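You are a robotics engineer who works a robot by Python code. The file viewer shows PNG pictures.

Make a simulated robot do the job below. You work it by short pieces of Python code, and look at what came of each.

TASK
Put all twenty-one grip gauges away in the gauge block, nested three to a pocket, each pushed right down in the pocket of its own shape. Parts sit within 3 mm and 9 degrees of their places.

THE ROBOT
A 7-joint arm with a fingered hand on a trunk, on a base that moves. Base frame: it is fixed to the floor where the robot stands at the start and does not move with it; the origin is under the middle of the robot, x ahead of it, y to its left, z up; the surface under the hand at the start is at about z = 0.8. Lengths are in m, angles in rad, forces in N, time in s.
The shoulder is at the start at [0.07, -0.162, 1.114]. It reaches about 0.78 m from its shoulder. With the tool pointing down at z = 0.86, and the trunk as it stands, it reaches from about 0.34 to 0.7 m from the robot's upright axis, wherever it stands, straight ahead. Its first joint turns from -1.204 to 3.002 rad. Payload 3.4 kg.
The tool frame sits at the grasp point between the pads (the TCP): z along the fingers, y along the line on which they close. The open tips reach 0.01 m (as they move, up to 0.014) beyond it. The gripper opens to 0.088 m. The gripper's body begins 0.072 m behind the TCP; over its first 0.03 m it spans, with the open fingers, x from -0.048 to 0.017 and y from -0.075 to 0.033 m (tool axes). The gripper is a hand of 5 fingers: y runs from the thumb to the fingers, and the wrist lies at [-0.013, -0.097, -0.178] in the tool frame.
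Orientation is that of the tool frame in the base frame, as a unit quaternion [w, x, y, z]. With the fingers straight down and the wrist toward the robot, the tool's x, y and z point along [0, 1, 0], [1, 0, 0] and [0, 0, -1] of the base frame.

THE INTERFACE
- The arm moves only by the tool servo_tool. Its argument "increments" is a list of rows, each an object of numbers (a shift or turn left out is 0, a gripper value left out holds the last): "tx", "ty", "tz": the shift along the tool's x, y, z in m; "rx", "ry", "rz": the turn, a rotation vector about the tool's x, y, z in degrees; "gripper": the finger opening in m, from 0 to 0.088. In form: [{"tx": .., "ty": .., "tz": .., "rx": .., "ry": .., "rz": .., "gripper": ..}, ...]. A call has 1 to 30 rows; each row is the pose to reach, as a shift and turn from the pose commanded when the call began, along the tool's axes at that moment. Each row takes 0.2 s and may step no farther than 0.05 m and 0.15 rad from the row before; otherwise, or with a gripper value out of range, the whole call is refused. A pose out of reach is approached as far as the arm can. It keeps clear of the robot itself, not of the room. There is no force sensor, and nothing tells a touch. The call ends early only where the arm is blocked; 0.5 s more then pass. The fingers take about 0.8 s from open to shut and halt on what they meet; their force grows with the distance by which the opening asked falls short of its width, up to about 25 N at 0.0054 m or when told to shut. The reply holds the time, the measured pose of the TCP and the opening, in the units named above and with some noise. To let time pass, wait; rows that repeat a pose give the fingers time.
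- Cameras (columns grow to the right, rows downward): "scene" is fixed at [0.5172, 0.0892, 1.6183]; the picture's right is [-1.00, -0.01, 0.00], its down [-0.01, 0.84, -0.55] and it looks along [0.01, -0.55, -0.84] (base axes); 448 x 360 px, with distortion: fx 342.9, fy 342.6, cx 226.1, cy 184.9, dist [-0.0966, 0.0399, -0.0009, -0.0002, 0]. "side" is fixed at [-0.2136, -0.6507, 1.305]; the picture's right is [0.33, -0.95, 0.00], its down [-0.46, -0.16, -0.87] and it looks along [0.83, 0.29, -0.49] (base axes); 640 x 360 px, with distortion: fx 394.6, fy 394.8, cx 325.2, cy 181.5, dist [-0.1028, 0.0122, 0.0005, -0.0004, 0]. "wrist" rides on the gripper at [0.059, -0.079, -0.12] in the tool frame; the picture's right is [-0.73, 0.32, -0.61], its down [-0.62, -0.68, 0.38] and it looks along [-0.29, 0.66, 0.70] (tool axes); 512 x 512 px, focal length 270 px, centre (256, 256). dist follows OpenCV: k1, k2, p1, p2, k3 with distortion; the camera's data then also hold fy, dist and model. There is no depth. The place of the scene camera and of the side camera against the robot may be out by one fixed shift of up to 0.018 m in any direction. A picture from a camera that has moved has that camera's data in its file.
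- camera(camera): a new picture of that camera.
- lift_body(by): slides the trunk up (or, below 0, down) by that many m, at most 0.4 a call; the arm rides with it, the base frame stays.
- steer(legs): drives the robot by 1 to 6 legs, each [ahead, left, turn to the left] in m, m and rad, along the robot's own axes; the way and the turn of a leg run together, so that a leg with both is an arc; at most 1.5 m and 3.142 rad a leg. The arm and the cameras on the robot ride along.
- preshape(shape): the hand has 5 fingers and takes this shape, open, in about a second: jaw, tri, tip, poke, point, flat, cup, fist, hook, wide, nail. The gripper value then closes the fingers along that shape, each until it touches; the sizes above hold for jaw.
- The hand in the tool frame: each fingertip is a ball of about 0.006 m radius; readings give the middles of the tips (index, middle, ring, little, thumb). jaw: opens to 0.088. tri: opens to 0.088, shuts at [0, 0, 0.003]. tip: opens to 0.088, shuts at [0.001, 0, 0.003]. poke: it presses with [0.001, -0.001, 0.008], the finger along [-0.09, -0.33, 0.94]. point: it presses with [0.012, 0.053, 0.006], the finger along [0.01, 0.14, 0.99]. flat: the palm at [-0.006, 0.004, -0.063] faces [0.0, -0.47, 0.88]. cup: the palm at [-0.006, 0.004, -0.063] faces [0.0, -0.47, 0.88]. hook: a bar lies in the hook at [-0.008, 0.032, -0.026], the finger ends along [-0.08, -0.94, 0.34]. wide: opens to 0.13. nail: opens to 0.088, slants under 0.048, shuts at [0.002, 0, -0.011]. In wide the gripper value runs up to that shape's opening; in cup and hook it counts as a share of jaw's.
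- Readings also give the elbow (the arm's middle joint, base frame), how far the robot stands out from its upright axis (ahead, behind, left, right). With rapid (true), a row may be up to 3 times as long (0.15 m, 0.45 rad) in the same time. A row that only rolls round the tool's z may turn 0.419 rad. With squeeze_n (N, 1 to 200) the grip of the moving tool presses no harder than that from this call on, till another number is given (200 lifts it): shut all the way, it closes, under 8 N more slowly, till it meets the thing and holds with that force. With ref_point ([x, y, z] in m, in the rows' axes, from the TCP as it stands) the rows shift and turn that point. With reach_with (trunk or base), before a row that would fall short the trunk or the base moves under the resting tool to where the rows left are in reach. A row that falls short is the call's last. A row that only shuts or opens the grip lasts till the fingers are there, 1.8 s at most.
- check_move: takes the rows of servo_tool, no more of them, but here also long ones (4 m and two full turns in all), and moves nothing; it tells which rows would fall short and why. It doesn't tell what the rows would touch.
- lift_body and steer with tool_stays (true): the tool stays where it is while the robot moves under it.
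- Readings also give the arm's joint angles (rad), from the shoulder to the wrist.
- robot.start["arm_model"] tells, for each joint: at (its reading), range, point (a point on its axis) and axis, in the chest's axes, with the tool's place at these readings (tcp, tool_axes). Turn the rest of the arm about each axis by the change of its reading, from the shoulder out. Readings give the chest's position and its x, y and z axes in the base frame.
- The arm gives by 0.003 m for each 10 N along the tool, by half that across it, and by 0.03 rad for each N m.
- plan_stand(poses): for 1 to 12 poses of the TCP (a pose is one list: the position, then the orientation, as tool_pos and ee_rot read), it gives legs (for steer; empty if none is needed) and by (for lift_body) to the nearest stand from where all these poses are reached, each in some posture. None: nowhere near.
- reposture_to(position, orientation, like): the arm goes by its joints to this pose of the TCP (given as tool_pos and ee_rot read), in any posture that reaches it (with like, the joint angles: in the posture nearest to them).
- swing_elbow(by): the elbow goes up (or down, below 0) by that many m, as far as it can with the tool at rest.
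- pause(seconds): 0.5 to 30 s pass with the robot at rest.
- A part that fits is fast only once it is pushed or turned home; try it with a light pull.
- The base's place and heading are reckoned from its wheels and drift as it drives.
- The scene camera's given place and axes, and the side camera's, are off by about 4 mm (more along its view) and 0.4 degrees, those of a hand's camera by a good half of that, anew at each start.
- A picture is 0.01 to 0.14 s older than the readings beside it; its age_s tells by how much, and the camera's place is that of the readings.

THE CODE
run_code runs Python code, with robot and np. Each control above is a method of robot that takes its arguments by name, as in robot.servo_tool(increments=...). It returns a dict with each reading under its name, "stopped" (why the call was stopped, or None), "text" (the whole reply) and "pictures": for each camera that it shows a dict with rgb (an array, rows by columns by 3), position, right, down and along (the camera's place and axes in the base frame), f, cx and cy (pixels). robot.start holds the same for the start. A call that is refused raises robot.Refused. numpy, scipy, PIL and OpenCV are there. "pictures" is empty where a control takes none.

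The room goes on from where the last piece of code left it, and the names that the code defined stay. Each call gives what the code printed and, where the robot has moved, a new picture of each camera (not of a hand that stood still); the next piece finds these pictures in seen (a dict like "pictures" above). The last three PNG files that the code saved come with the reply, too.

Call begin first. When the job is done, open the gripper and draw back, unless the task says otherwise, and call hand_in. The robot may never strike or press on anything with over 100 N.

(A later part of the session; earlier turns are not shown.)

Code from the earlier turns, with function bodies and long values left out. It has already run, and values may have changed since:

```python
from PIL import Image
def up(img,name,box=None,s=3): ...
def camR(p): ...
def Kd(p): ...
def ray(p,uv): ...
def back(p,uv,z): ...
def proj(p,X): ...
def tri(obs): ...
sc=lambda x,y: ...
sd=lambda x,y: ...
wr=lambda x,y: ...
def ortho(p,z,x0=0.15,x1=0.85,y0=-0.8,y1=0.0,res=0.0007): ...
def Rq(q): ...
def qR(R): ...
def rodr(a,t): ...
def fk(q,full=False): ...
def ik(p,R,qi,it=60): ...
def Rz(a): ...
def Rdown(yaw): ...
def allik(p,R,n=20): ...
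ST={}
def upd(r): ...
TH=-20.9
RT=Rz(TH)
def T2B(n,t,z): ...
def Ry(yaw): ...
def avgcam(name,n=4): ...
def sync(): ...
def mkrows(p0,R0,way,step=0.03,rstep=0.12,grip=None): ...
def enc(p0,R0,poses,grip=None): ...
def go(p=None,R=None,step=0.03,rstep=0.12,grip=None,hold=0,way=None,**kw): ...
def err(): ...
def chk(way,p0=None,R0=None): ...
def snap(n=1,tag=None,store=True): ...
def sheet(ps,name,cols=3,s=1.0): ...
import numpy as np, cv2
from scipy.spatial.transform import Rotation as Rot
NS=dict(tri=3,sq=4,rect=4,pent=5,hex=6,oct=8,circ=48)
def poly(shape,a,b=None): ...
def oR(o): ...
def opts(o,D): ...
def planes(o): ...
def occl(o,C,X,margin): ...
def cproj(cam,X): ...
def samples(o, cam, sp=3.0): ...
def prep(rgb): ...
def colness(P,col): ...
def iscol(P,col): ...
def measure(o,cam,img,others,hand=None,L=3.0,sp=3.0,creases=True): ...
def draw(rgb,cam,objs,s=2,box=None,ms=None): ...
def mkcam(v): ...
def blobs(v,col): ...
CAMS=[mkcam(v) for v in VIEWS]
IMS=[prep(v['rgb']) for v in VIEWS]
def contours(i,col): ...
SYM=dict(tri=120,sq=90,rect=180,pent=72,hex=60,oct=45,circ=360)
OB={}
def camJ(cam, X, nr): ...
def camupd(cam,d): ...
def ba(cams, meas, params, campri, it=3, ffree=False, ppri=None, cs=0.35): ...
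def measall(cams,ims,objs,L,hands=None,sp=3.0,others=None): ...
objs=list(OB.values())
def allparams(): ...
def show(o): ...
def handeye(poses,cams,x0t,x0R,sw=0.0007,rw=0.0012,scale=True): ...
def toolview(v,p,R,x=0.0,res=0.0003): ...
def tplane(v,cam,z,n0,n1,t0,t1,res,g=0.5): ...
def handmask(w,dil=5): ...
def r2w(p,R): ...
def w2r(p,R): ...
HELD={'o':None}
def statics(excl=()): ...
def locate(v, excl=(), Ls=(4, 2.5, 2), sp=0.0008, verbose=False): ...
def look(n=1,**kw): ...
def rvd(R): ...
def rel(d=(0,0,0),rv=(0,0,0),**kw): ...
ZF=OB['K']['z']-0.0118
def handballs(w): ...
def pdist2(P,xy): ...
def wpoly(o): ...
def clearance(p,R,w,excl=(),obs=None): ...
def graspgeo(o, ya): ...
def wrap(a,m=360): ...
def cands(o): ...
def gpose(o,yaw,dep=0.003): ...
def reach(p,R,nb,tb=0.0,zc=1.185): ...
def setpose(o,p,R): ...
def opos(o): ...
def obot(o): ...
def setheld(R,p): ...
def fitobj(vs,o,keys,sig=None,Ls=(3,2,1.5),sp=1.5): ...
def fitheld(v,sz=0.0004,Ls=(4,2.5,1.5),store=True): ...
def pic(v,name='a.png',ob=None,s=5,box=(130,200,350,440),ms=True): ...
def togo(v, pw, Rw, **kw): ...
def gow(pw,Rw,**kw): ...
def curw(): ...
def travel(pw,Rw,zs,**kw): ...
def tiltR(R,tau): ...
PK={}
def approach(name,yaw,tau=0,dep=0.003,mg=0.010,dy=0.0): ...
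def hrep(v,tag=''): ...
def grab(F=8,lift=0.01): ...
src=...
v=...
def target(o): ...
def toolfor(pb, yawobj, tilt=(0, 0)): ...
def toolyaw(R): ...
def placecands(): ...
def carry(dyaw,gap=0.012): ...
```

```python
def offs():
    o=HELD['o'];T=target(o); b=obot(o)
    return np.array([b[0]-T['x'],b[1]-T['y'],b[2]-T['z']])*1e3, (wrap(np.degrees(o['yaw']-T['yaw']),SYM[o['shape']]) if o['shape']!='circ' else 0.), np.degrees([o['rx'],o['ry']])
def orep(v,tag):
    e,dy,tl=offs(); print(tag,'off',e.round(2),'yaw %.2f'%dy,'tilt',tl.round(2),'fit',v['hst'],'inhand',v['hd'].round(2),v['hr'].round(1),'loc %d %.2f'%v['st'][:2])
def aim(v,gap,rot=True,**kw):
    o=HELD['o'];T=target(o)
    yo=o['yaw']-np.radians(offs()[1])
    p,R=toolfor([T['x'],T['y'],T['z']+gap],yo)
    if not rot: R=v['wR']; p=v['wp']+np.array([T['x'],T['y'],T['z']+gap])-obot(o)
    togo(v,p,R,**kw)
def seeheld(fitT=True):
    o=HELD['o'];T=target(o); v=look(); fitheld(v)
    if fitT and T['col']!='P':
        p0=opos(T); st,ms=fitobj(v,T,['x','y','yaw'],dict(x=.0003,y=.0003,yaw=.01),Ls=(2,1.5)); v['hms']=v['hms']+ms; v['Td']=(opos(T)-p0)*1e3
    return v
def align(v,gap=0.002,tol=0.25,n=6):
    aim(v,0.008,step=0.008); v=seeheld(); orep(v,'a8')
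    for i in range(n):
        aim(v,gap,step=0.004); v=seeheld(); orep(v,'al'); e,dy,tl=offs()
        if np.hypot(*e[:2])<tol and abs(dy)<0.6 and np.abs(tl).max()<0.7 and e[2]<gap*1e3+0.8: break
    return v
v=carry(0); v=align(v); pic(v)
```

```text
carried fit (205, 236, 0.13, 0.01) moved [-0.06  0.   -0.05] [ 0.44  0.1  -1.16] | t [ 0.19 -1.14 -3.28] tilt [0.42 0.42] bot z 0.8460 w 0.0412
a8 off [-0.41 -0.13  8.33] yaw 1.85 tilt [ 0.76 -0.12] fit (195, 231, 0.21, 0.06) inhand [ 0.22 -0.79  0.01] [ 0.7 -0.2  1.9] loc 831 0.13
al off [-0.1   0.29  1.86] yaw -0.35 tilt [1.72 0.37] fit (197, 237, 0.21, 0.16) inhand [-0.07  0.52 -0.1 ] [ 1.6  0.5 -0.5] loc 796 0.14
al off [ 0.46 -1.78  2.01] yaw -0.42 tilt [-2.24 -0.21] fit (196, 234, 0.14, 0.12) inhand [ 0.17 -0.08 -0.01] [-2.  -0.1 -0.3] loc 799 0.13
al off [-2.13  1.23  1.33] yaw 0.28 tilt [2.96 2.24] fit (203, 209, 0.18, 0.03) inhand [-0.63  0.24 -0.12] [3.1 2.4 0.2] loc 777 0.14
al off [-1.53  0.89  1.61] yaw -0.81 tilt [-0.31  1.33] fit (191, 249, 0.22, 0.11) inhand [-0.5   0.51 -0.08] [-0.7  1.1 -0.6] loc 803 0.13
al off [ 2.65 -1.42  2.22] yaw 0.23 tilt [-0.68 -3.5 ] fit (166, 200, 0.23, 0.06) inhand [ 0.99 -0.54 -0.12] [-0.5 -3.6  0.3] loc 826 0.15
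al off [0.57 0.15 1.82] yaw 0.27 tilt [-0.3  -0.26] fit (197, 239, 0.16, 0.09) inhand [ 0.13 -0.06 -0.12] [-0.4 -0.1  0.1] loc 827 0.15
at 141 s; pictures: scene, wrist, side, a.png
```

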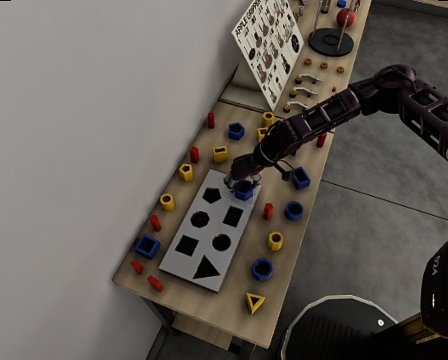

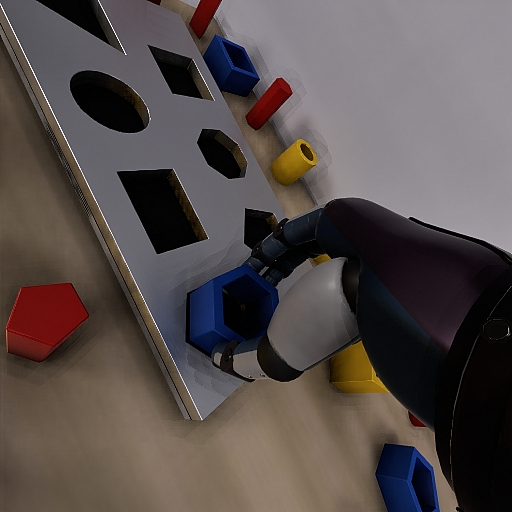

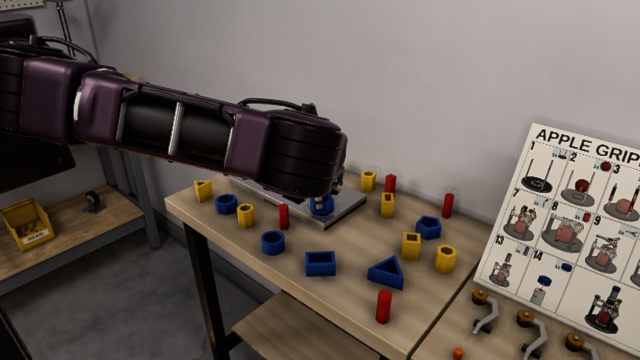

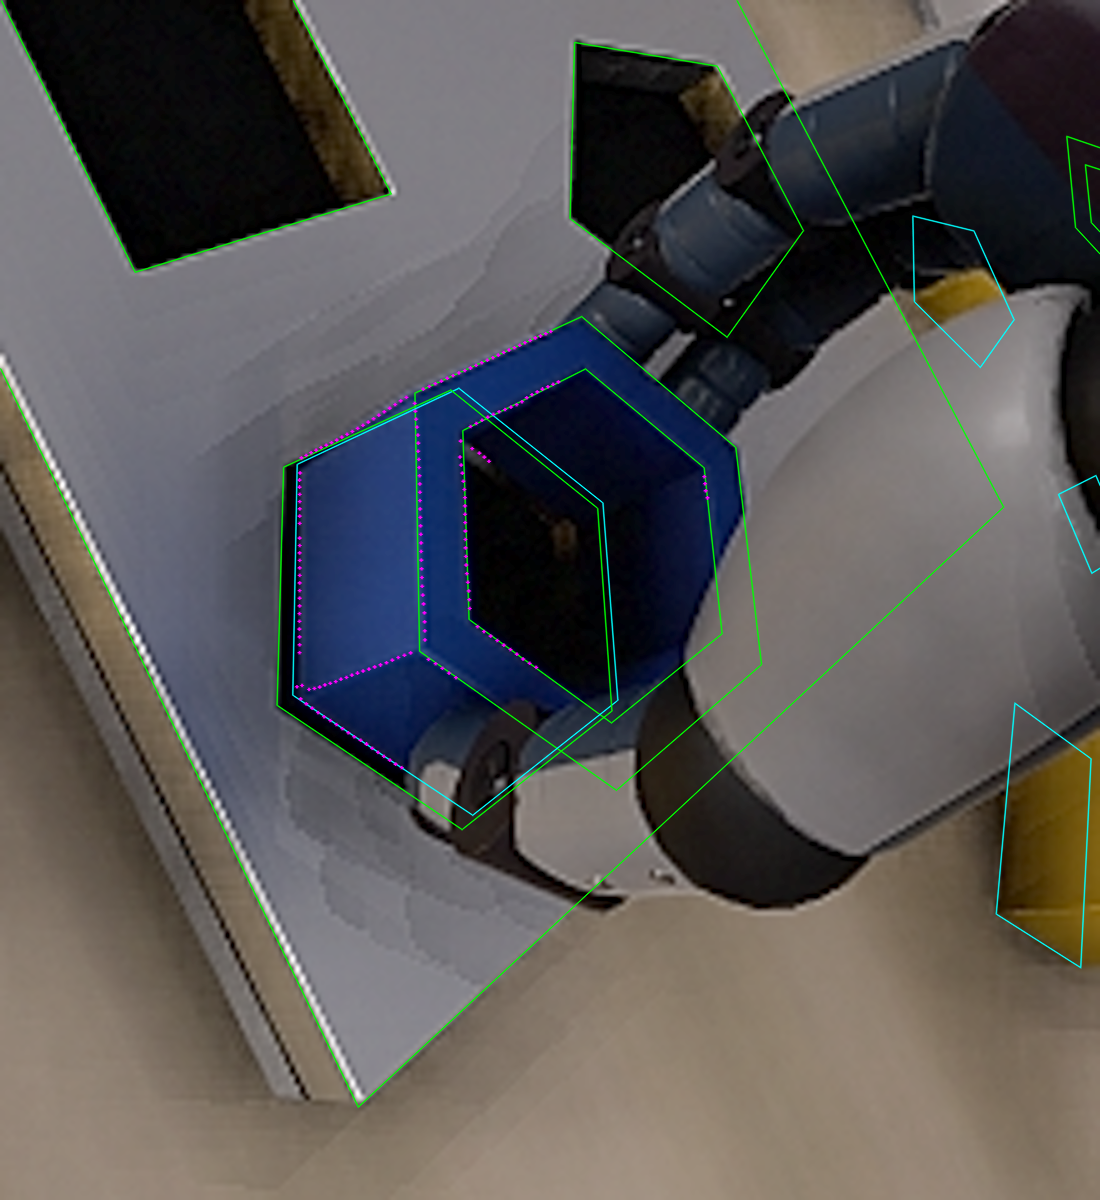

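```python
src=open('vis.py').read()
src=src.replace("""    w=np.exp(-0.5*(sm/(L*0.9))**2)""","""    if col in 'BYR':
        cv_=np.array(dict(B=[-1,0,1],Y=[.5,.5,-1],R=[1,-1,0])[col],np.float32); ch=-(G@cv_)
        m=(kind==0)|(kind==-1)|(kind==5); sc[m]=np.where(ci&~co,ch,0)[m]; mag[m]=ch[m]
        m=kind==6; sc[m]=np.where(co&~ci,-ch,0)[m]; mag[m]=-ch[m]
    w=np.exp(-0.5*(sm/(L*0.9))**2)""").replace("np.where(kind==2,0.5,1)","np.where(kind==2,0.2,1)")
open('vis2.py','w').write(src); exec(src)
import copy
OBsave=copy.deepcopy(OB)
# redo the survey adjustment with the new edge measure (on copies) to see the sizes it gives
ob2=[copy.deepcopy(o) for o in objs]; 
for o in ob2:
    if o['name']=='Bhex': o.update(x=PK['p'][0],y=PK['p'][1],z=OB['Bcirc']['z'],rx=0,ry=0,yaw=np.radians(46.3+TH),held=False)
cams2=copy.deepcopy(CAMS); objs_=objs; objs=ob2
for L in (2.5,2,2):
    MS=measall(cams2,IMS,ob2,L); print(ba(cams2,MS,allparams(),[(c['C'],c['R'],0.0003,0.001) for c in CAMS],it=3,cs=0.35))
objs=objs_
for a,b in zip(objs,ob2): print(a['name'],' '.join('%s %.2f'%(k,(b[k]-a[k])*1e3) for k in('x','y','z','a','b','ai','bi','h') if k in a),'yaw %.2f'%np.degrees(b['yaw']-a['yaw']))
for c in 'BYR':
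    for kd in (-1,0,1,2,5):
        r=np.concatenate([m['r'][m['D'][:,6]==kd] for ci,o,m in MS if o['col']==c])
        if len(r): print(c,kd,len(r),np.median(r).round(3),np.median(np.abs(r)).round(3))
```

```text
(14639, np.float64(0.10015419213541399), np.float64(0.016053009085320036))
(14527, np.float64(0.09760590951730433), np.float64(0.01060094995525573))
(14528, np.float64(0.097144994454661), np.float64(0.011150881057268722))
Rtri x -0.04 y 0.12 z -0.08 a -0.09 h -0.82 yaw -0.19
Rrect x 0.02 y 0.09 z -0.08 a -0.08 b -0.07 h -0.82 yaw 0.10
Bsq x 0.13 y 0.01 z -0.06 a -0.04 ai 0.00 h -0.32 yaw 0.09
Rhex x -0.04 y 0.05 z -0.08 a -0.11 h -0.82 yaw -0.04
Ycirc x 0.11 y -0.01 z -0.04 a -0.16 ai 0.01 h -0.68 yaw 0.00
Ypent x 0.14 y -0.06 z -0.04 a -0.08 ai 0.00 h -0.68 yaw -0.04
Rsq x 0.05 y -0.08 z -0.08 a -0.10 h -0.82 yaw -0.29
Yrect x 0.10 y -0.06 z -0.04 a 0.04 b -0.02 ai -0.00 bi 0.00 h -0.68 yaw -0.21
Rcirc x -0.08 y -0.01 z -0.08 a -0.26 h -0.82 yaw 0.00
Bpent x 0.02 y -0.08 z -0.06 a -0.09 ai 0.00 h -0.32 yaw 0.18
Ysq x 0.03 y -0.06 z -0.04 a -0.01 ai 0.00 h -0.68 yaw -0.14
Yhex x 0.02 y -0.07 z -0.04 a -0.01 ai 0.00 h -0.68 yaw 0.08
Bhex x -73.66 y -105.31 z -23.22 a -0.06 ai 0.00 h -0.32 yaw -43.53
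Btri x 0.00 y -0.03 z -0.06 a -0.02 ai 0.00 h -0.32 yaw -0.00
Brect x 0.06 y -0.09 z -0.06 a 0.06 b 0.05 ai 0.00 bi -0.02 h -0.32 yaw 0.08
Roct x -0.09 y -0.02 z -0.08 a -0.16 h -0.82 yaw 0.14
Bcirc x 0.04 y -0.03 z -0.06 a 0.05 ai -0.02 h -0.32 yaw 0.00
Rpent x -0.07 y 0.16 z -0.08 a -0.06 h -0.82 yaw -0.04
Yoct x 0.03 y -0.03 z -0.04 a 0.03 ai 0.01 h -0.68 yaw 0.12
Boct x 0.02 y -0.03 z -0.06 a 0.08 ai 0.00 h -0.32 yaw 0.07
Ytri x -0.01 y 0.04 z -0.04 a 0.05 ai -0.01 h -0.68 yaw -0.29
Ptri x 0.08 y -0.00 z -0.11 a 0.00 h 0.00 yaw 0.00
Psq x 0.10 y -0.02 z -0.11 a 0.01 h 0.00 yaw 0.00
Pcirc x 0.07 y -0.02 z -0.11 a 0.01 h 0.00 yaw 0.00
Poct x 0.09 y -0.04 z -0.11 a 0.01 h 0.00 yaw -0.01
Prect x 0.06 y -0.05 z -0.11 a 0.00 b 0.01 h 0.00 yaw -0.00
Ppent x 0.08 y -0.06 z -0.11 a 0.01 h 0.00 yaw 0.00
Phex x 0.05 y -0.06 z -0.11 a 0.00 h 0.00 yaw -0.00
K x 0.07 y -0.03 z -0.11 a 0.03 b 0.05 h 0.00 yaw -0.00
B -1 139 0.109 0.155
B 0 1094 -0.025 0.091
B 1 1274 0.009 0.084
B 2 697 0.003 0.216
B 5 575 -0.005 0.094
Y -1 353 0.04 0.111
Y 0 1098 -0.009 0.085
Y 1 885 0.014 0.07
Y 2 839 -0.128 0.271
Y 5 574 0.017 0.109
R -1 529 0.016 0.123
R 0 942 -0.003 0.081
R 2 566 0.031 0.226
R 5 276 0.071 0.208
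at 141 s; pictures: none, as the robot has not moved
```

```python
src=open('vis.py').read().replace("np.where(kind==2,0.5,1)","np.where(kind==2,0.25,1)")
open('vis.py','w').write(src); exec(src)
def edgemask(cam,o,rad=3):
    # pixels near the rims of other things (only their edges that lie behind/near the held part matter)
    m=np.zeros((512,512),np.uint8)
    for b in OB.values():
        if b is o or b.get('lost'): continue
        n=NS[b['shape']]
        for ring in ((0,1) if 'ai' in b else (0,)):
            D=np.array([[ring,k,s,0] for k in range(n) for s in (np.linspace(0,1,40) if b['shape']!='circ' else (0,.25,.5,.75))],float)
            if b['col']=='K': D=np.array([[ring,k,s,0] for k in range(n) for s in np.linspace(0,1,400)],float)
            uv,z=cproj(cam,opts(b,D)); ok=(z>0.05)&(uv.min(1)>100)&(uv.max(1)<450)
            if not ok.any(): continue
            X=opts(b,D)[ok]; vis=~occl(o,cam['C'],X,-0.0003); u=uv[ok][vis].round().astype(int); m[u[:,1],u[:,0]]=1
    return cv2.dilate(m,cv2.getStructuringElement(cv2.MORPH_ELLIPSE,(2*rad+1,2*rad+1)))>0
KEY6=['x','y','z','yaw','rx','ry']
def fitheld(v,sz=0.00025,Ls=(3,2,1.5),store=True,sxy=0.003,sr=0.05):
    o=HELD['o']; o['held']=True; setheld(v['wR'],v['wp']); p0=opos(o);R0=oR(o)
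    v2=dict(v); v2['hm']=v['hm']|edgemask(v['cam'],o)
    st,ms=fitobj(v2,o,KEY6,dict(x=sxy,y=sxy,z=sz,yaw=2*sr,rx=sr,ry=sr),Ls)
    v['hms']=ms; v['hst']=st; v['hd']=(opos(o)-p0)*1e3; v['hr']=rvd(oR(o)@R0.T); v['hb']=v['wR'].T@(obot(o)-v['wp'])
    if store: HELD['t']=v['wR'].T@(opos(o)-v['wp']); HELD['R']=v['wR'].T@oR(o)
    else: setheld(v['wR'],v['wp'])
    return st
def poolfit(v,pool,tz=None):
    o=HELD['o']; setheld(v['wR'],v['wp'])
    keys=[k for k in KEY6 if not(k=='yaw' and o['shape']=='circ')]
    z0=o['z']+(0 if tz is None else (HELD['t'][2]-tz))
    pp=[(z0,0.00025) if k=='z' else None for k in keys]
    ms=[(0,o,dict(m,w=m['w']/len(pool))) for m in pool]
    st=ba([v['cam']],ms,[[(o,k)] for k in keys],[None],it=6,ppri=pp,cs=0.4)
    HELD['t']=v['wR'].T@(opos(o)-v['wp']); HELD['R']=v['wR'].T@oR(o)
    return st,v['wR'].T@(obot(o)-v['wp'])*1e3
rel((0,0,0.012)); pool=[]
for d in [(0,0,0.01),(0,0,0.015),(0,0,0.02),(-0.02,-0.02,0)]:
    rel(d); v=look(); fitheld(v,store=False); pool+=v['hms']; print(v['hst'],v['hb']*1e3,v['hd'],v['hr'])
print(poolfit(v,pool,-0.0033),HELD['t'])
pic(v)
```

```text
(189, 232, 0.11, 0.05) [-0.1423 -0.7764 24.7339] [ 0.1016 -0.0041  0.0419] [-1.4725  0.1362 -0.3891]
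(190, 227, 0.17, 0.06) [-0.1376 -0.7929 24.6244] [ 0.1775 -0.0036  0.1514] [-1.4635  0.3323 -0.2607]
(205, 218, 0.15, 0.21) [-0.4226 -0.748  24.7962] [-0.0243 -0.2273 -0.0153] [-1.585  -0.2556  0.4905]
(193, 220, 0.14, 0.08) [-0.2741 -0.7643 24.6922] [ 0.1505 -0.3283  0.0928] [-1.0642  0.1833  0.2314]
((777, np.float64(0.2961148139110975), np.float64(0.12097812097812098)), array([-0.1139, -1.054 , 24.2089])) [-0.0001 -0.001  -0.0033]
at 147 s; pictures: scene, wrist, side, a.png
```

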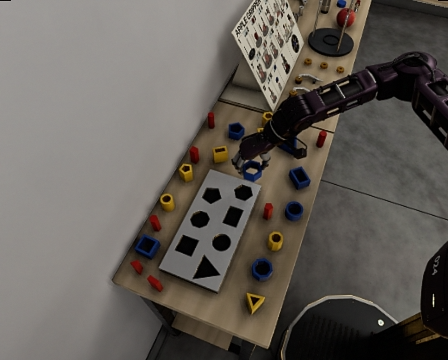

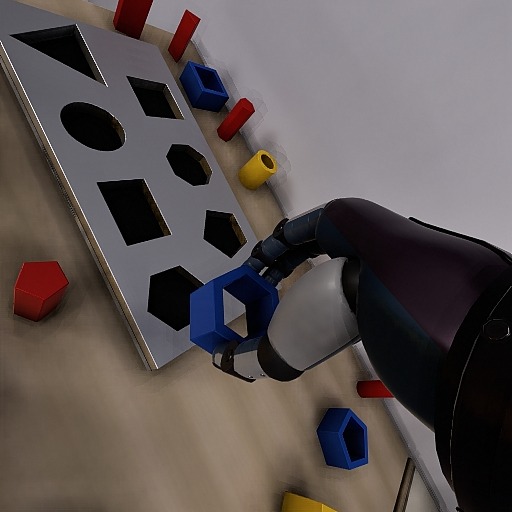

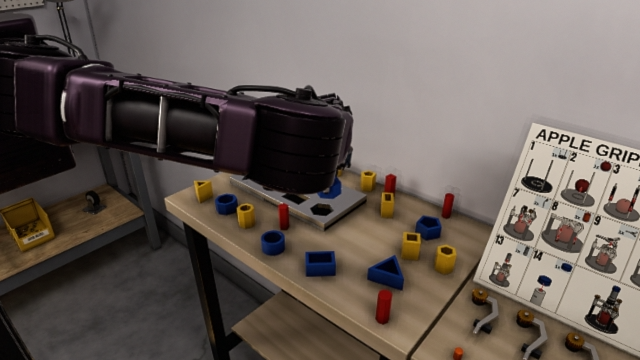

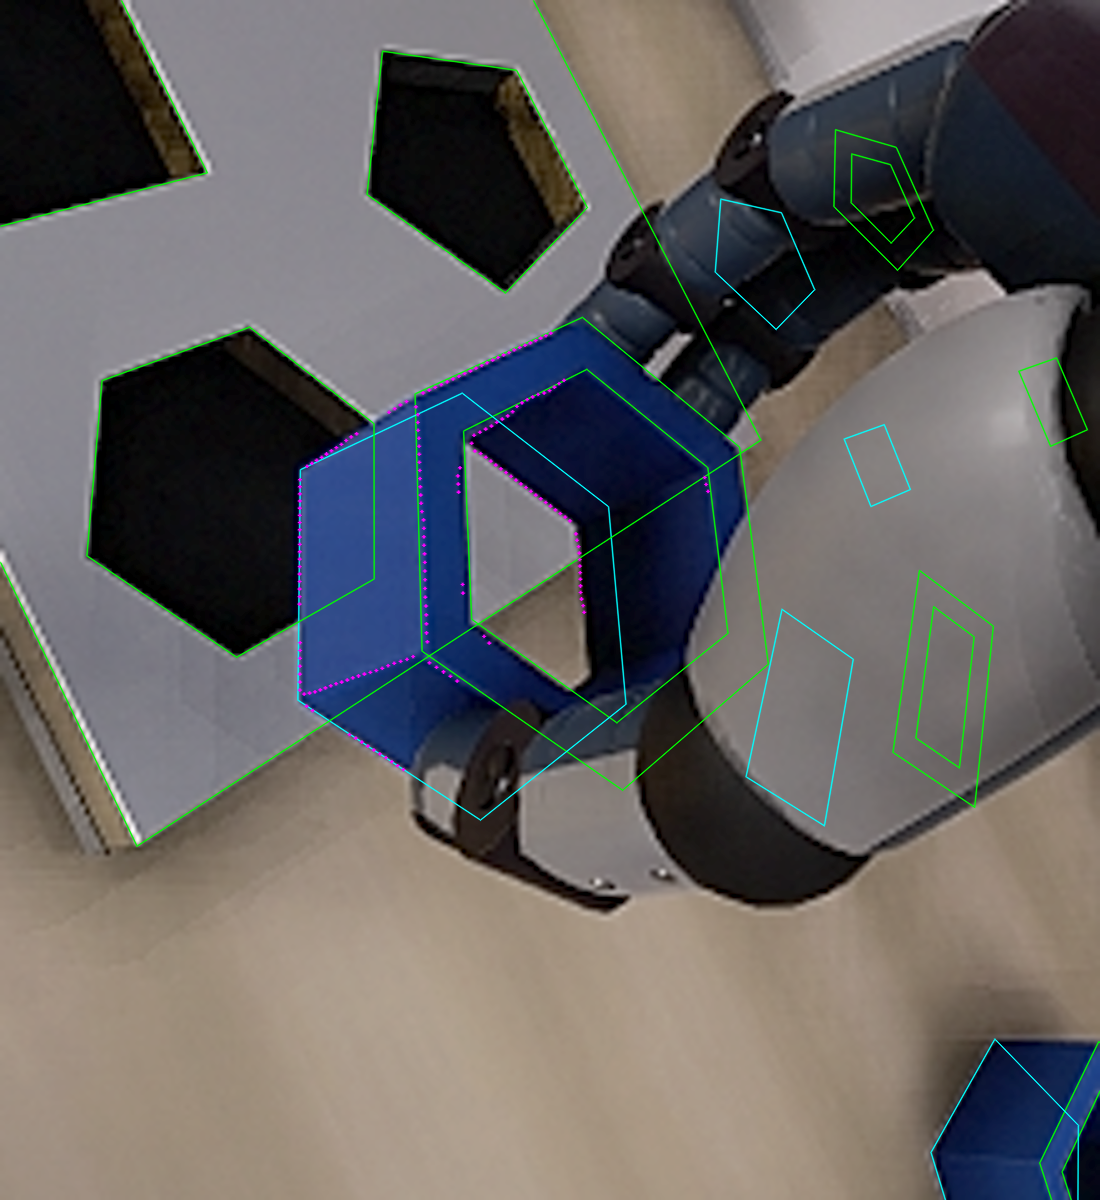

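```python
src=open('vis.py').read().replace("m=kind==1; sc[m]=np.where(co,lum,0)[m]; thr[m]=5","m=kind==1; cv_=np.array(dict(B=[-1,0,1],Y=[.5,.5,-1],R=[1,-1,0])[col],np.float32); sc[m]=np.where(co&((Pout-Pin)@cv_>3),-(G*dc).sum(2),0)[m]; thr[m]=5")
open('vis.py','w').write(src); exec(src)
pool=[]
for d in [(0,0,0),(0.02,0.02,0),(0,0,-0.02)]:
    rel(d); v=look(); fitheld(v,store=False); pool+=v['hms']; print(v['hst'],v['hb']*1e3,v['hd'],v['hr'])
print(poolfit(v,pool,-0.0033),HELD['t'])
def seeheld(fitT=True):
    o=HELD['o'];T=target(o); v=look(); fitheld(v,store=False,sz=0.0004,sxy=0.0005,sr=0.012)
    if fitT and T['col']!='P':
        p0=opos(T); st,ms=fitobj(v,T,['x','y','yaw'],dict(x=.0001,y=.0001,yaw=.003),Ls=(2,1.5)); v['hms']=v['hms']+ms; v['Td']=(opos(T)-p0)*1e3
    return v
def align(v,gap=0.0015,tol=0.25,n=6):
    aim(v,0.007,step=0.008); v=seeheld(); orep(v,'a7')
    for i in range(n):
        aim(v,gap,step=0.004); v=seeheld(); orep(v,'al'); e,dy,tl=offs()
        if np.hypot(*e[:2])<tol and abs(dy)<0.5 and np.abs(tl).max()<0.5 and e[2]<gap*1e3+0.8: break
    return v
v=align(v); a=pic(v,None,s=4)
aim(v,-0.002,step=0.002); v=seeheld(); orep(v,'in'); sheet([a,pic(v,None,s=4)],'a.png',2)
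```

```text
(211, 219, 0.12, 0.01) [ 0.1269 -0.952  24.4326] [-0.2331  0.1004 -0.2283] [ 0.3086 -0.6422 -0.7368]
(201, 217, 0.16, 0.07) [-0.1117 -1.0838 24.2133] [-0.1627 -0.0665 -0.0028] [ 0.1338 -0.2762  0.0346]
(208, 218, 0.13, 0.03) [-0.1383 -1.0827 24.2502] [-0.1574 -0.1262 -0.0381] [ 0.2018 -0.2785 -0.0697]
((620, np.float64(0.1978089202563983), np.float64(0.08870967741935484)), array([-0.0244, -1.0607, 24.2522])) [-0.0001 -0.0012 -0.0032]
a7 off [0.91 1.06 6.94] yaw 0.15 tilt [-0.1  -0.16] fit (199, 228, 0.16, 0.06) inhand [ 0.07 -0.11 -0.24] [-0.1 -0.2 -0.1] loc 825 0.14
al off [-1.04 -1.31  2.2 ] yaw 0.13 tilt [-0.05  0.36] fit (138, 172, 0.21, 0.07) inhand [-0.02 -0.1  -0.09] [-0.2 -0.2  0.1] loc 797 0.14
al off [-0.08  0.46  1.19] yaw -0.36 tilt [ 0.03 -0.11] fit (139, 149, 0.14, 0.07) inhand [-0.13 -0.05 -0.15] [ 0.5  0.2 -0. ] loc 774 0.13
al off [1.32 0.35 1.5 ] yaw 0.14 tilt [ 0.09 -0.12] fit (167, 203, 0.14, 0.07) inhand [ 0.07 -0.11 -0.35] [ 0.4 -0.1  0. ] loc 790 0.14
al off [-0.44  0.17  1.86] yaw 0.15 tilt [ 0.11 -0.09] fit (136, 171, 0.14, 0.07) inhand [-0.15 -0.06 -0.12] [ 0.4  0.2 -0.1] loc 788 0.13
al off [-0.51 -0.43  1.99] yaw -0.17 tilt [-0.03  0.22] fit (136, 166, 0.16, 0.09) inhand [-0.11 -0.06 -0.12] [ 0.5 -0.  -0.1] loc 804 0.14
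al off [ 0.14 -0.06  1.44] yaw -0.17 tilt [-0.02  0.23] fit (138, 172, 0.15, 0.08) inhand [-0.15 -0.05 -0.13] [ 0.5  0.2 -0.1] loc 799 0.13
in off [ 0.12 -0.35 -2.26] yaw 0.34 tilt [ 0.05 -0.26] fit (127, 127, 0.15, 0.07) inhand [-0.15 -0.05 -0.11] [ 0.4  0.2 -0.1] loc 788 0.14
at 160 s; pictures: scene, wrist, side, a.png
```

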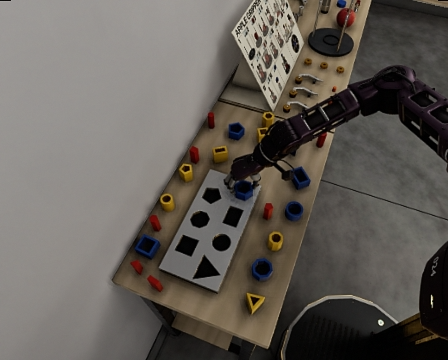

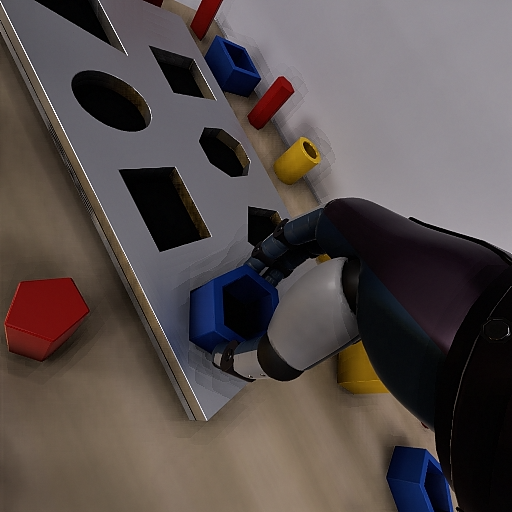

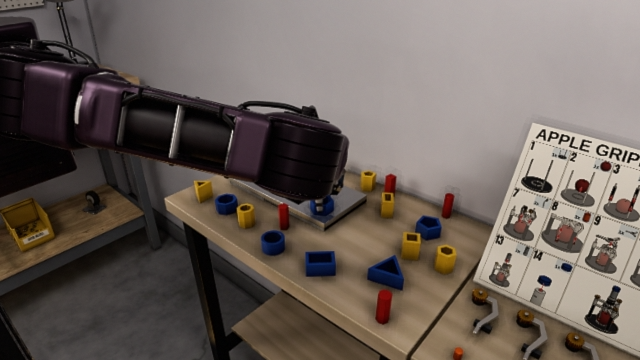

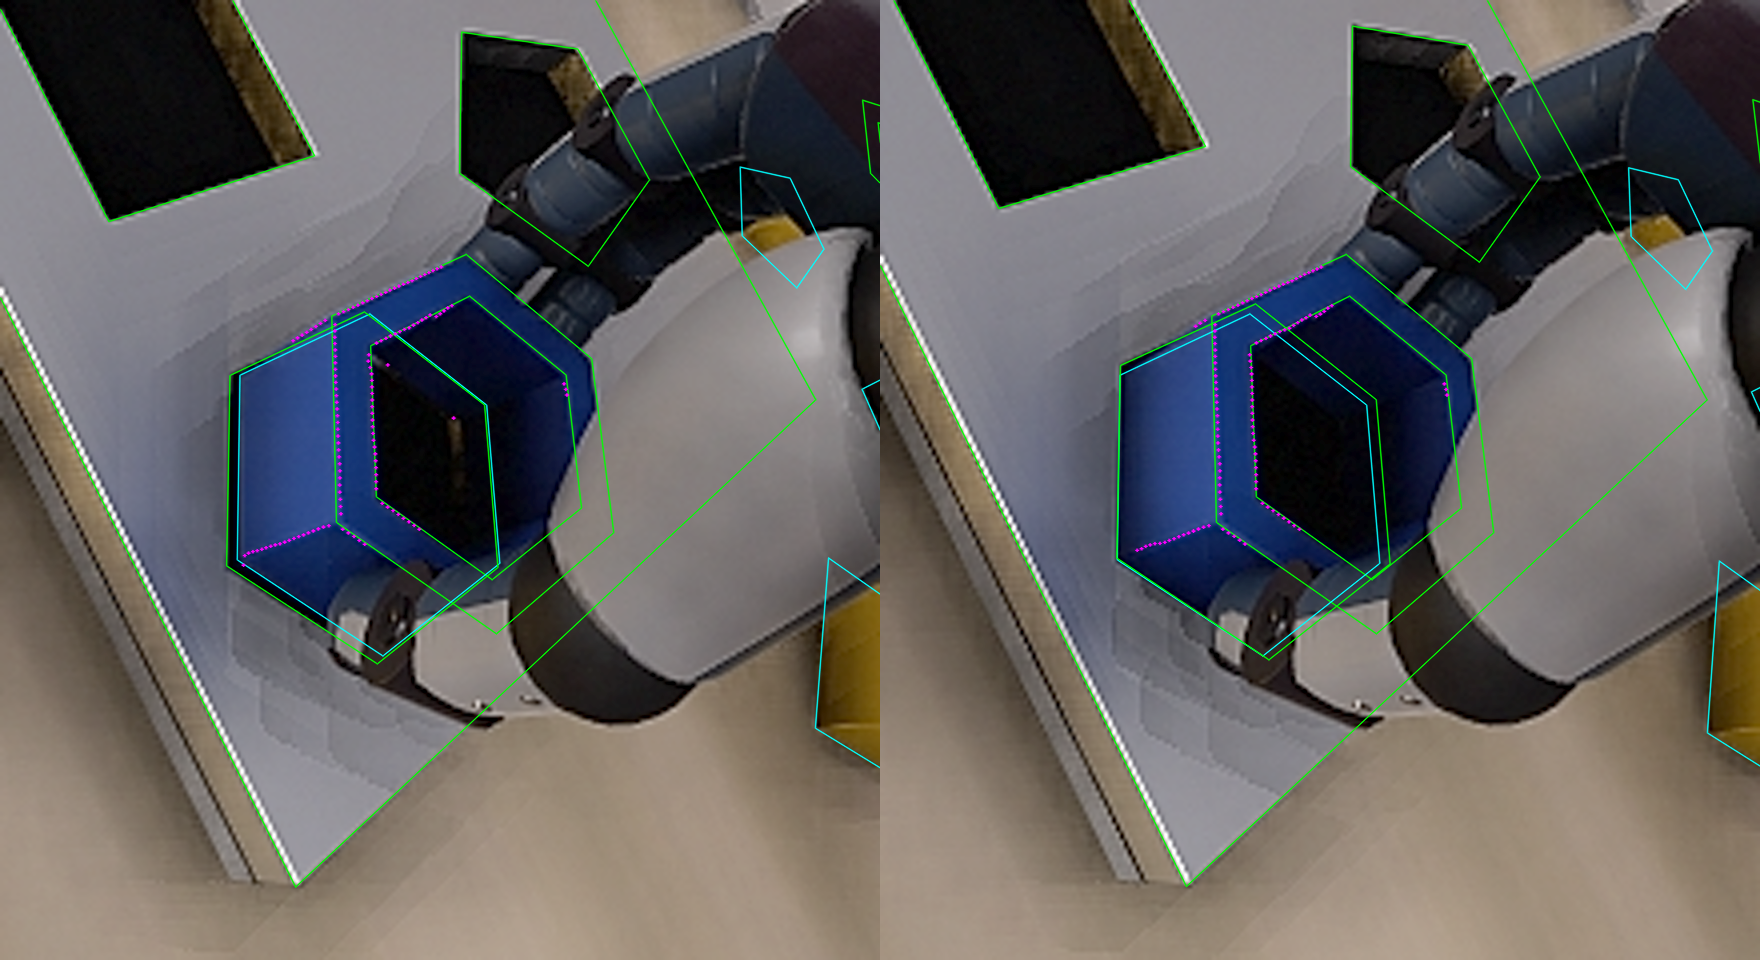

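```python
for g in (-0.006,-0.010,-0.0115,-0.013):
    aim(v,g,rot=False,step=0.003); v=seeheld(); orep(v,'in'); print('   ',(v['wp']-ST['cp'])*1e3,v['tips'][[0,1,4],2])
pic(v)
```

```text
in off [ 0.35  0.82 -6.06] yaw 0.32 tilt [ 0.04 -0.25] fit (130, 130, 0.13, 0.12) inhand [-0.32 -0.34 -0.13] [ 0.4 -0.   1. ] loc 766 0.15
    [ 0.6704  1.4104 -0.5791] [0.0027 0.0026 0.0037]
in off [ 0.17  0.29 -9.7 ] yaw 0.33 tilt [ 0.05 -0.27] fit (124, 124, 0.12, 0.07) inhand [-0.01  0.22 -0.11] [ 0.8  0.4 -0. ] loc 773 0.15
    [ 0.8354  1.6963 -0.2758] [0.0028 0.0031 0.003 ]
in off [ -0.25  -0.06 -11.36] yaw 0.34 tilt [ 0.05 -0.29] fit (115, 116, 0.15, 0.07) inhand [ 0.05  0.3  -0.05] [ 0.4  0.2 -0. ] loc 782 0.14
    [ 0.573   1.6325 -0.131 ] [0.0028 0.0031 0.0017]
in off [ -0.07  -0.04 -11.71] yaw 0.33 tilt [ 0.04 -0.33] fit (116, 116, 0.15, 0.13) inhand [0.04 0.21 0.12] [ 0.4 -0.   0. ] loc 782 0.14
    [0.4886 1.5965 1.1559] [0.0028 0.0031 0.0017]
at 165 s; pictures: scene, wrist, side, a.png
```

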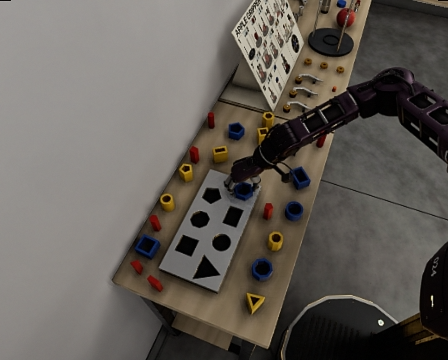

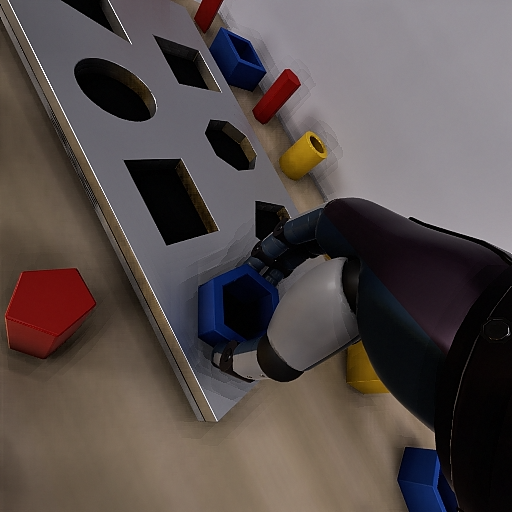

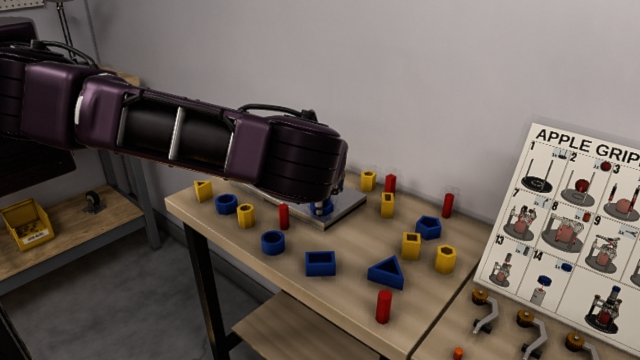

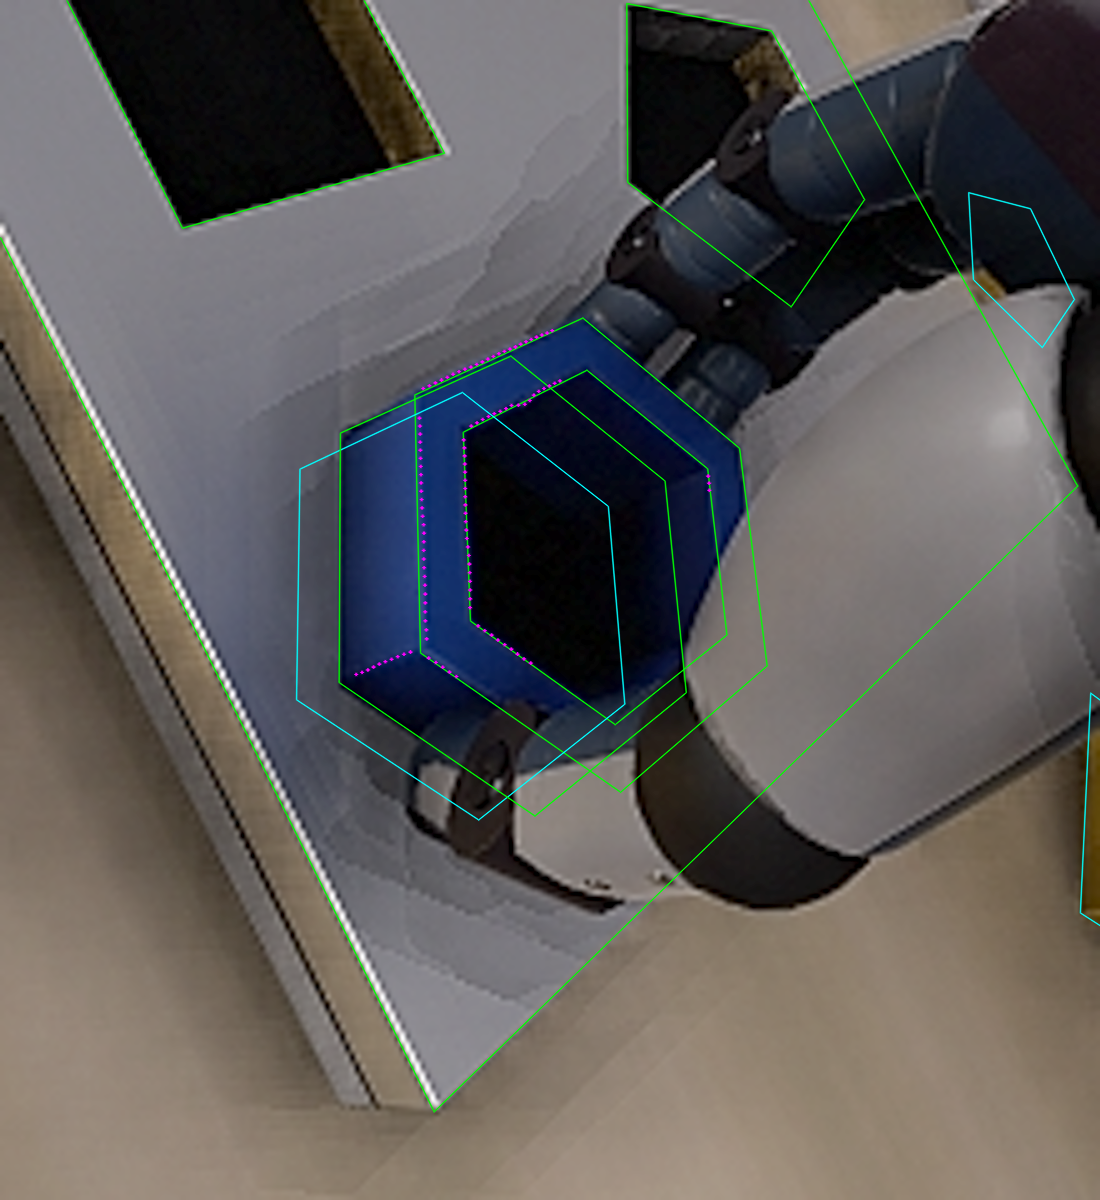

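```python
def release(up=0.06,mg=0.008):
    o=HELD['o']; T=target(o)
    go(grip=PK['w']+mg,hold=1)
    HELD['o']=None; o['held']=False; o['seated']=True; o.update(rx=0,ry=0)
    if T['col']!='P': T['filled']=True
    rel((0,0,0.02),step=0.007); rel((0,0,up-0.02))
    v=look(excl=[o]); st,v['hms']=fitobj(v,o,['x','y','z','yaw'],dict(x=.002,y=.002,z=.002,yaw=.05))
    print('seated',o['name'],st,'off',((opos(o)-opos(T))*1e3).round(2),'bottom %.4f'%(o['z']-o['h']),'yaw %.2f'%wrap(np.degrees(o['yaw']-T['yaw']),SYM[o['shape']]))
    return v
rel((0,0,-0.0015)); v=seeheld(); orep(v,'press'); print('   ',(v['wp']-ST['cp'])*1e3)
rel((0,0,0.002))
v=release(); pic(v,box=(60,150,350,440),s=4)
```

```text
press off [  0.1    0.01 -12.01] yaw 0.33 tilt [ 0.02 -0.38] fit (115, 115, 0.11, 0.17) inhand [0.06 0.12 0.16] [ 0.4  0.1 -0.1] loc 769 0.15
    [0.6361 1.6505 2.3647]
seated Bhex (227, 228, 0.1, 0.02) off [-0.68  0.25 16.43] bottom 0.8108 yaw 0.39
at 170 s; pictures: scene, wrist, side, a.png
```

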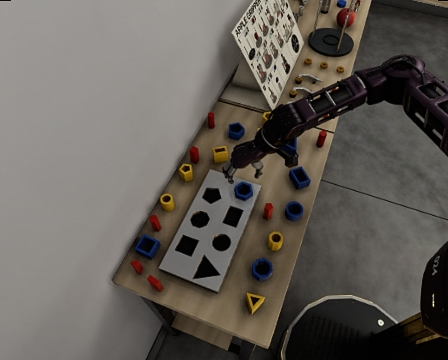

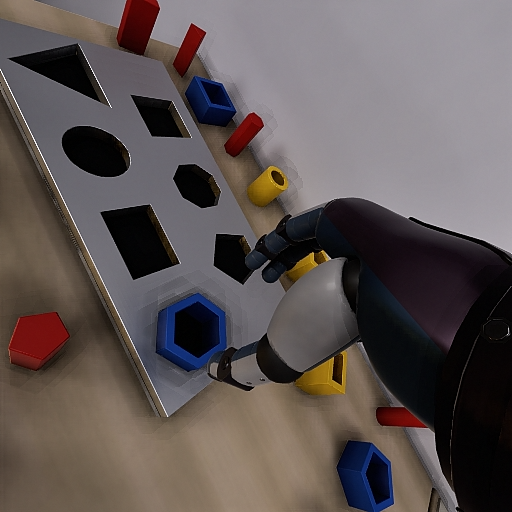

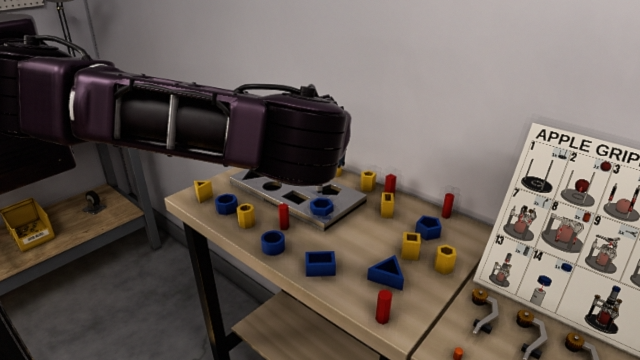

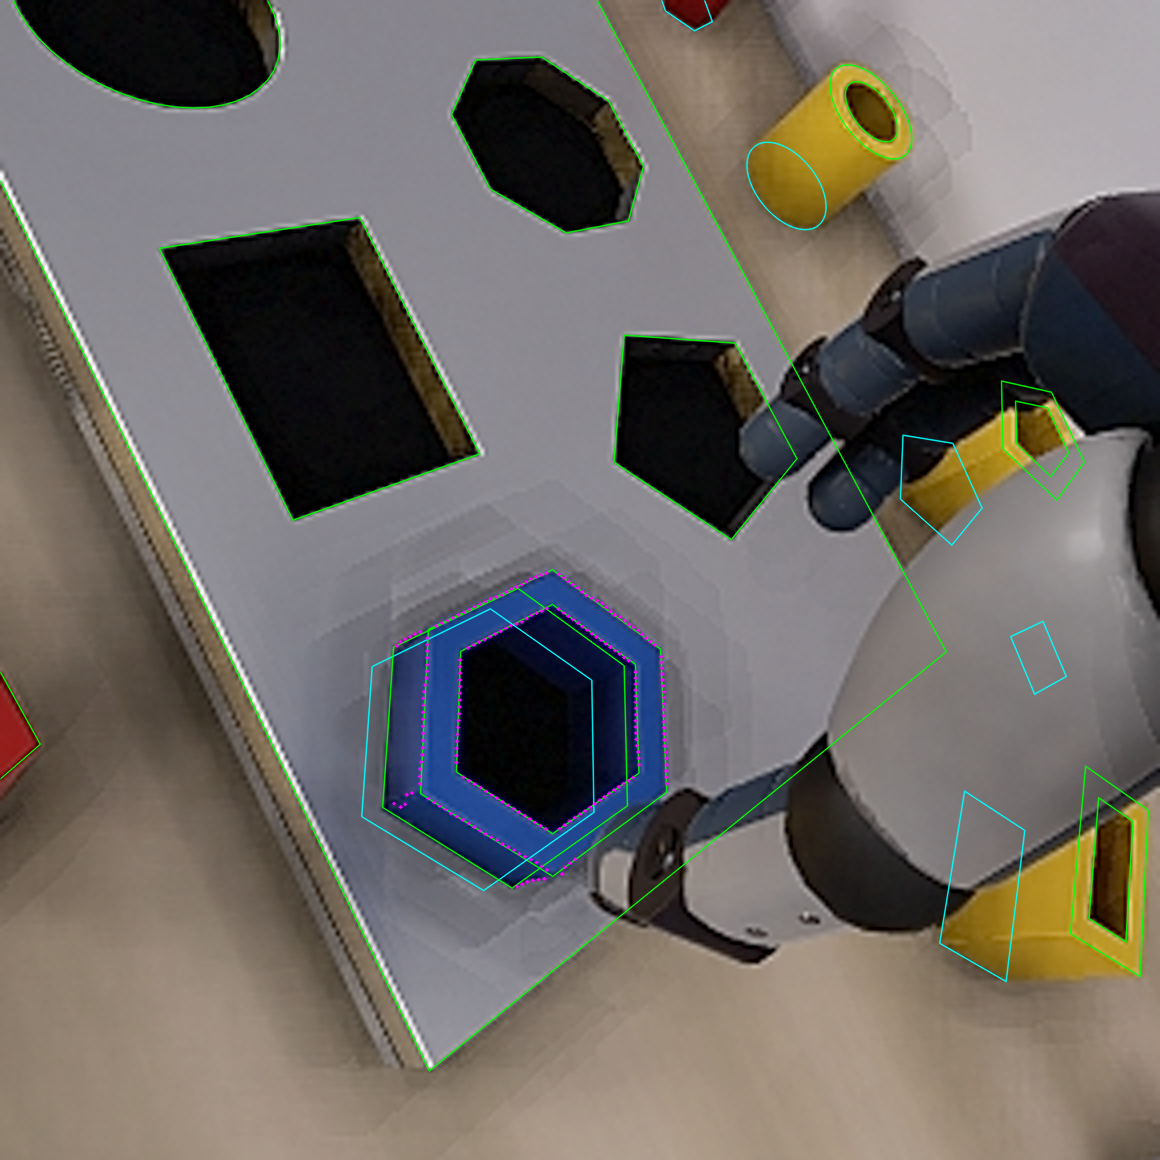

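```python
ZF=0.8103
def settle(o,v):
    o['z']=ZF+o['h']; st,v['hms']=fitobj(v,o,['x','y','yaw'],dict(x=.002,y=.002,yaw=.05)); T=OB['P'+o['shape']]
    print('  at floor: off pocket',((opos(o)-opos(T))[:2]*1e3).round(2),st)
settle(OB['Bhex'],v)
def grab(F=8,lift=0.01):
    o=PK['o']; r=go(grip=0.0,squeeze_n=F); print('closed',r['gripper_width'],np.array(r['fingertips'])[[0,1,4]].tolist())
    v=look(excl=[o]); HELD.update(o=o,t=v['wR'].T@(opos(o)-v['wp']),R=v['wR'].T@oR(o)); fitheld(v,sz=0.0001,Ls=(5,3,2,1.5)); hrep(v,'closed')
    HELD['tz']=HELD['t'][2]; PK['vc']=v
    if lift:
        rel((0,0,lift),step=0.005); v=look(); fitheld(v,Ls=(5,3,2,1.5)); hrep(v,'lifted')
    return v
def okfit(v):
    s=v['hst']; return s is not None and s[0]>0.6*s[1] and s[0]>30 and s[2]<0.35
def inhand(v,pool,tag):
    fitheld(v,Ls=(4,2.5,1.5),store=False); print(tag,v['hst'],'bot',(v['hb']*1e3).round(2),v['hd'].round(2),v['hr'].round(1))
    if not okfit(v): pic(v); raise RuntimeError('bad in-hand fit')
    pool+=v['hms']
def carry(dyaw):
    o=HELD['o'];T=target(o); pool=[]
    ztop=max(b['z'] for b in statics()); zs=ztop+o['h']+0.016
    p,R=toolfor([T['x'],T['y'],T['z']+0.022],T['yaw']+np.radians(dyaw))
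    travel(np.array([p[0],p[1],max(zs,p[2]+0.02)]),R,zs); v=look(); inhand(v,pool,'high'); poolfit(v,pool)
    p,R=toolfor([T['x'],T['y'],T['z']+0.022],T['yaw']+np.radians(dyaw))
    if T['col']!='P':
        p0=opos(T); st,_=fitobj(v,T,['x','y','yaw'],dict(x=.001,y=.001,yaw=.03)); print('target',st,(opos(T)-p0)*1e3)
    togo(v,p,R,step=0.015); v=look(); inhand(v,pool,'mid')
    rel((0,0,-0.008)); v=look(); inhand(v,pool,'low')
    print('pooled',poolfit(v,pool,HELD['tz']),(HELD['t']*1e3).round(2))
    return v
def align(v,gap=0.0012,tol=0.25,n=7,first=True):
    if first: aim(v,0.005,step=0.008); v=seeheld(); orep(v,'a5')
    for i in range(n):
        aim(v,gap,step=0.004); v=seeheld(); e,dy,tl=offs()
        if np.hypot(*e[:2])<tol*(1+i*0.1) and abs(dy)<0.5 and np.abs(tl).max()<0.5 and e[2]<gap*1e3+0.6: break
    orep(v,'aligned(%d)'%(i+1)); return v
def insert(v):
    o=HELD['o'];T=target(o); full=ZF-T['z']
    for g in (-0.0015,-0.0045):
        aim(v,g,rot=False,step=0.0015); v=seeheld(); orep(v,'in'); e=offs()[0]
        if e[2]-g*1e3>1.7 or np.abs(v['hd']).max()>1.3 or np.abs(v['hr']).max()>3 or not okfit(v):
            print('BLOCKED?'); pic(v); return v,False
    g=-0.0045
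    while g>full+0.0025:
        g=max(g-0.009,full+0.0015); aim(v,g,rot=False,step=0.003); v=seeheld(); orep(v,'in'); e=offs()[0]
        if e[2]-g*1e3>2.0 or np.abs(v['hd']).max()>2 or np.abs(v['hr']).max()>4:
            print('BLOCKED?'); pic(v); return v,False
    lag=(v['wp']-curw()[0])[2]
    aim(v,full-0.002,rot=False,step=0.002); v=seeheld(); orep(v,'press'); print('  floor at %.2f'%(full*1e3),'lag %.2f'%(((v['wp']-curw()[0])[2]-lag)*1e3))
    rel((0,0,0.0012))
    return v,True
def place(dyaw):
    o=HELD['o']; v=carry(dyaw); v=align(v); a=pic(v,None,s=3); v,ok=insert(v)
    if not ok: return v
    b=pic(v,None,s=3); v=release(); settle(o,v); sheet([a,b,pic(v,None,s=3,box=(90,200,310,440))],'a.png'); return v
v=approach('Brect',42.8); v=grab(); pic(v); print(placecands())
```

```text
at floor: off pocket [-0.42  0.12] (221, 223, 0.13, 0.02)
Brect width 38.2 clear (np.float64(0.05708902130386408), 'Bcirc')
loc (1216, np.float64(0.15377623559340275), np.float64(0.028782894736842105)) [ 0.4119 -0.4358  0.6246] part (297, 330, 0.07, 0.01) [ 0.1519 -0.1508  0.    ] 0.10983517204528868
above [-0.8585  0.8219 18.8558]
at [ 1.6385 -0.2516 -1.1755] [-0.2665  0.0528 -0.0293]
at [-0.1465  0.4525 -0.4088]
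closed 0.0351 [[0.0066, 0.0235, 0.0029], [-0.0083, 0.023, 0.0029], [0.0001, -0.0235, 0.0027]]
closed fit (250, 294, 0.15, 0.01) moved [-0.5   0.03  0.02] [-1.04 -0.25  0.12] | t [-0.23 -0.56 -3.52] tilt [-1.04 -0.26] bot z 0.8006 w 0.0341
lifted fit (290, 295, 0.1, 0.02) moved [ 0.04 -0.08 -0.02] [ 0.63  0.65 -0.22] | t [-0.32 -0.56 -3.5 ] tilt [-0.43  0.4 ] bot z 0.8113 w 0.0339
[(np.float64(-0.2), 0, 31, 'Bhex')]
at 180 s; pictures: scene, wrist, side, a.png
```

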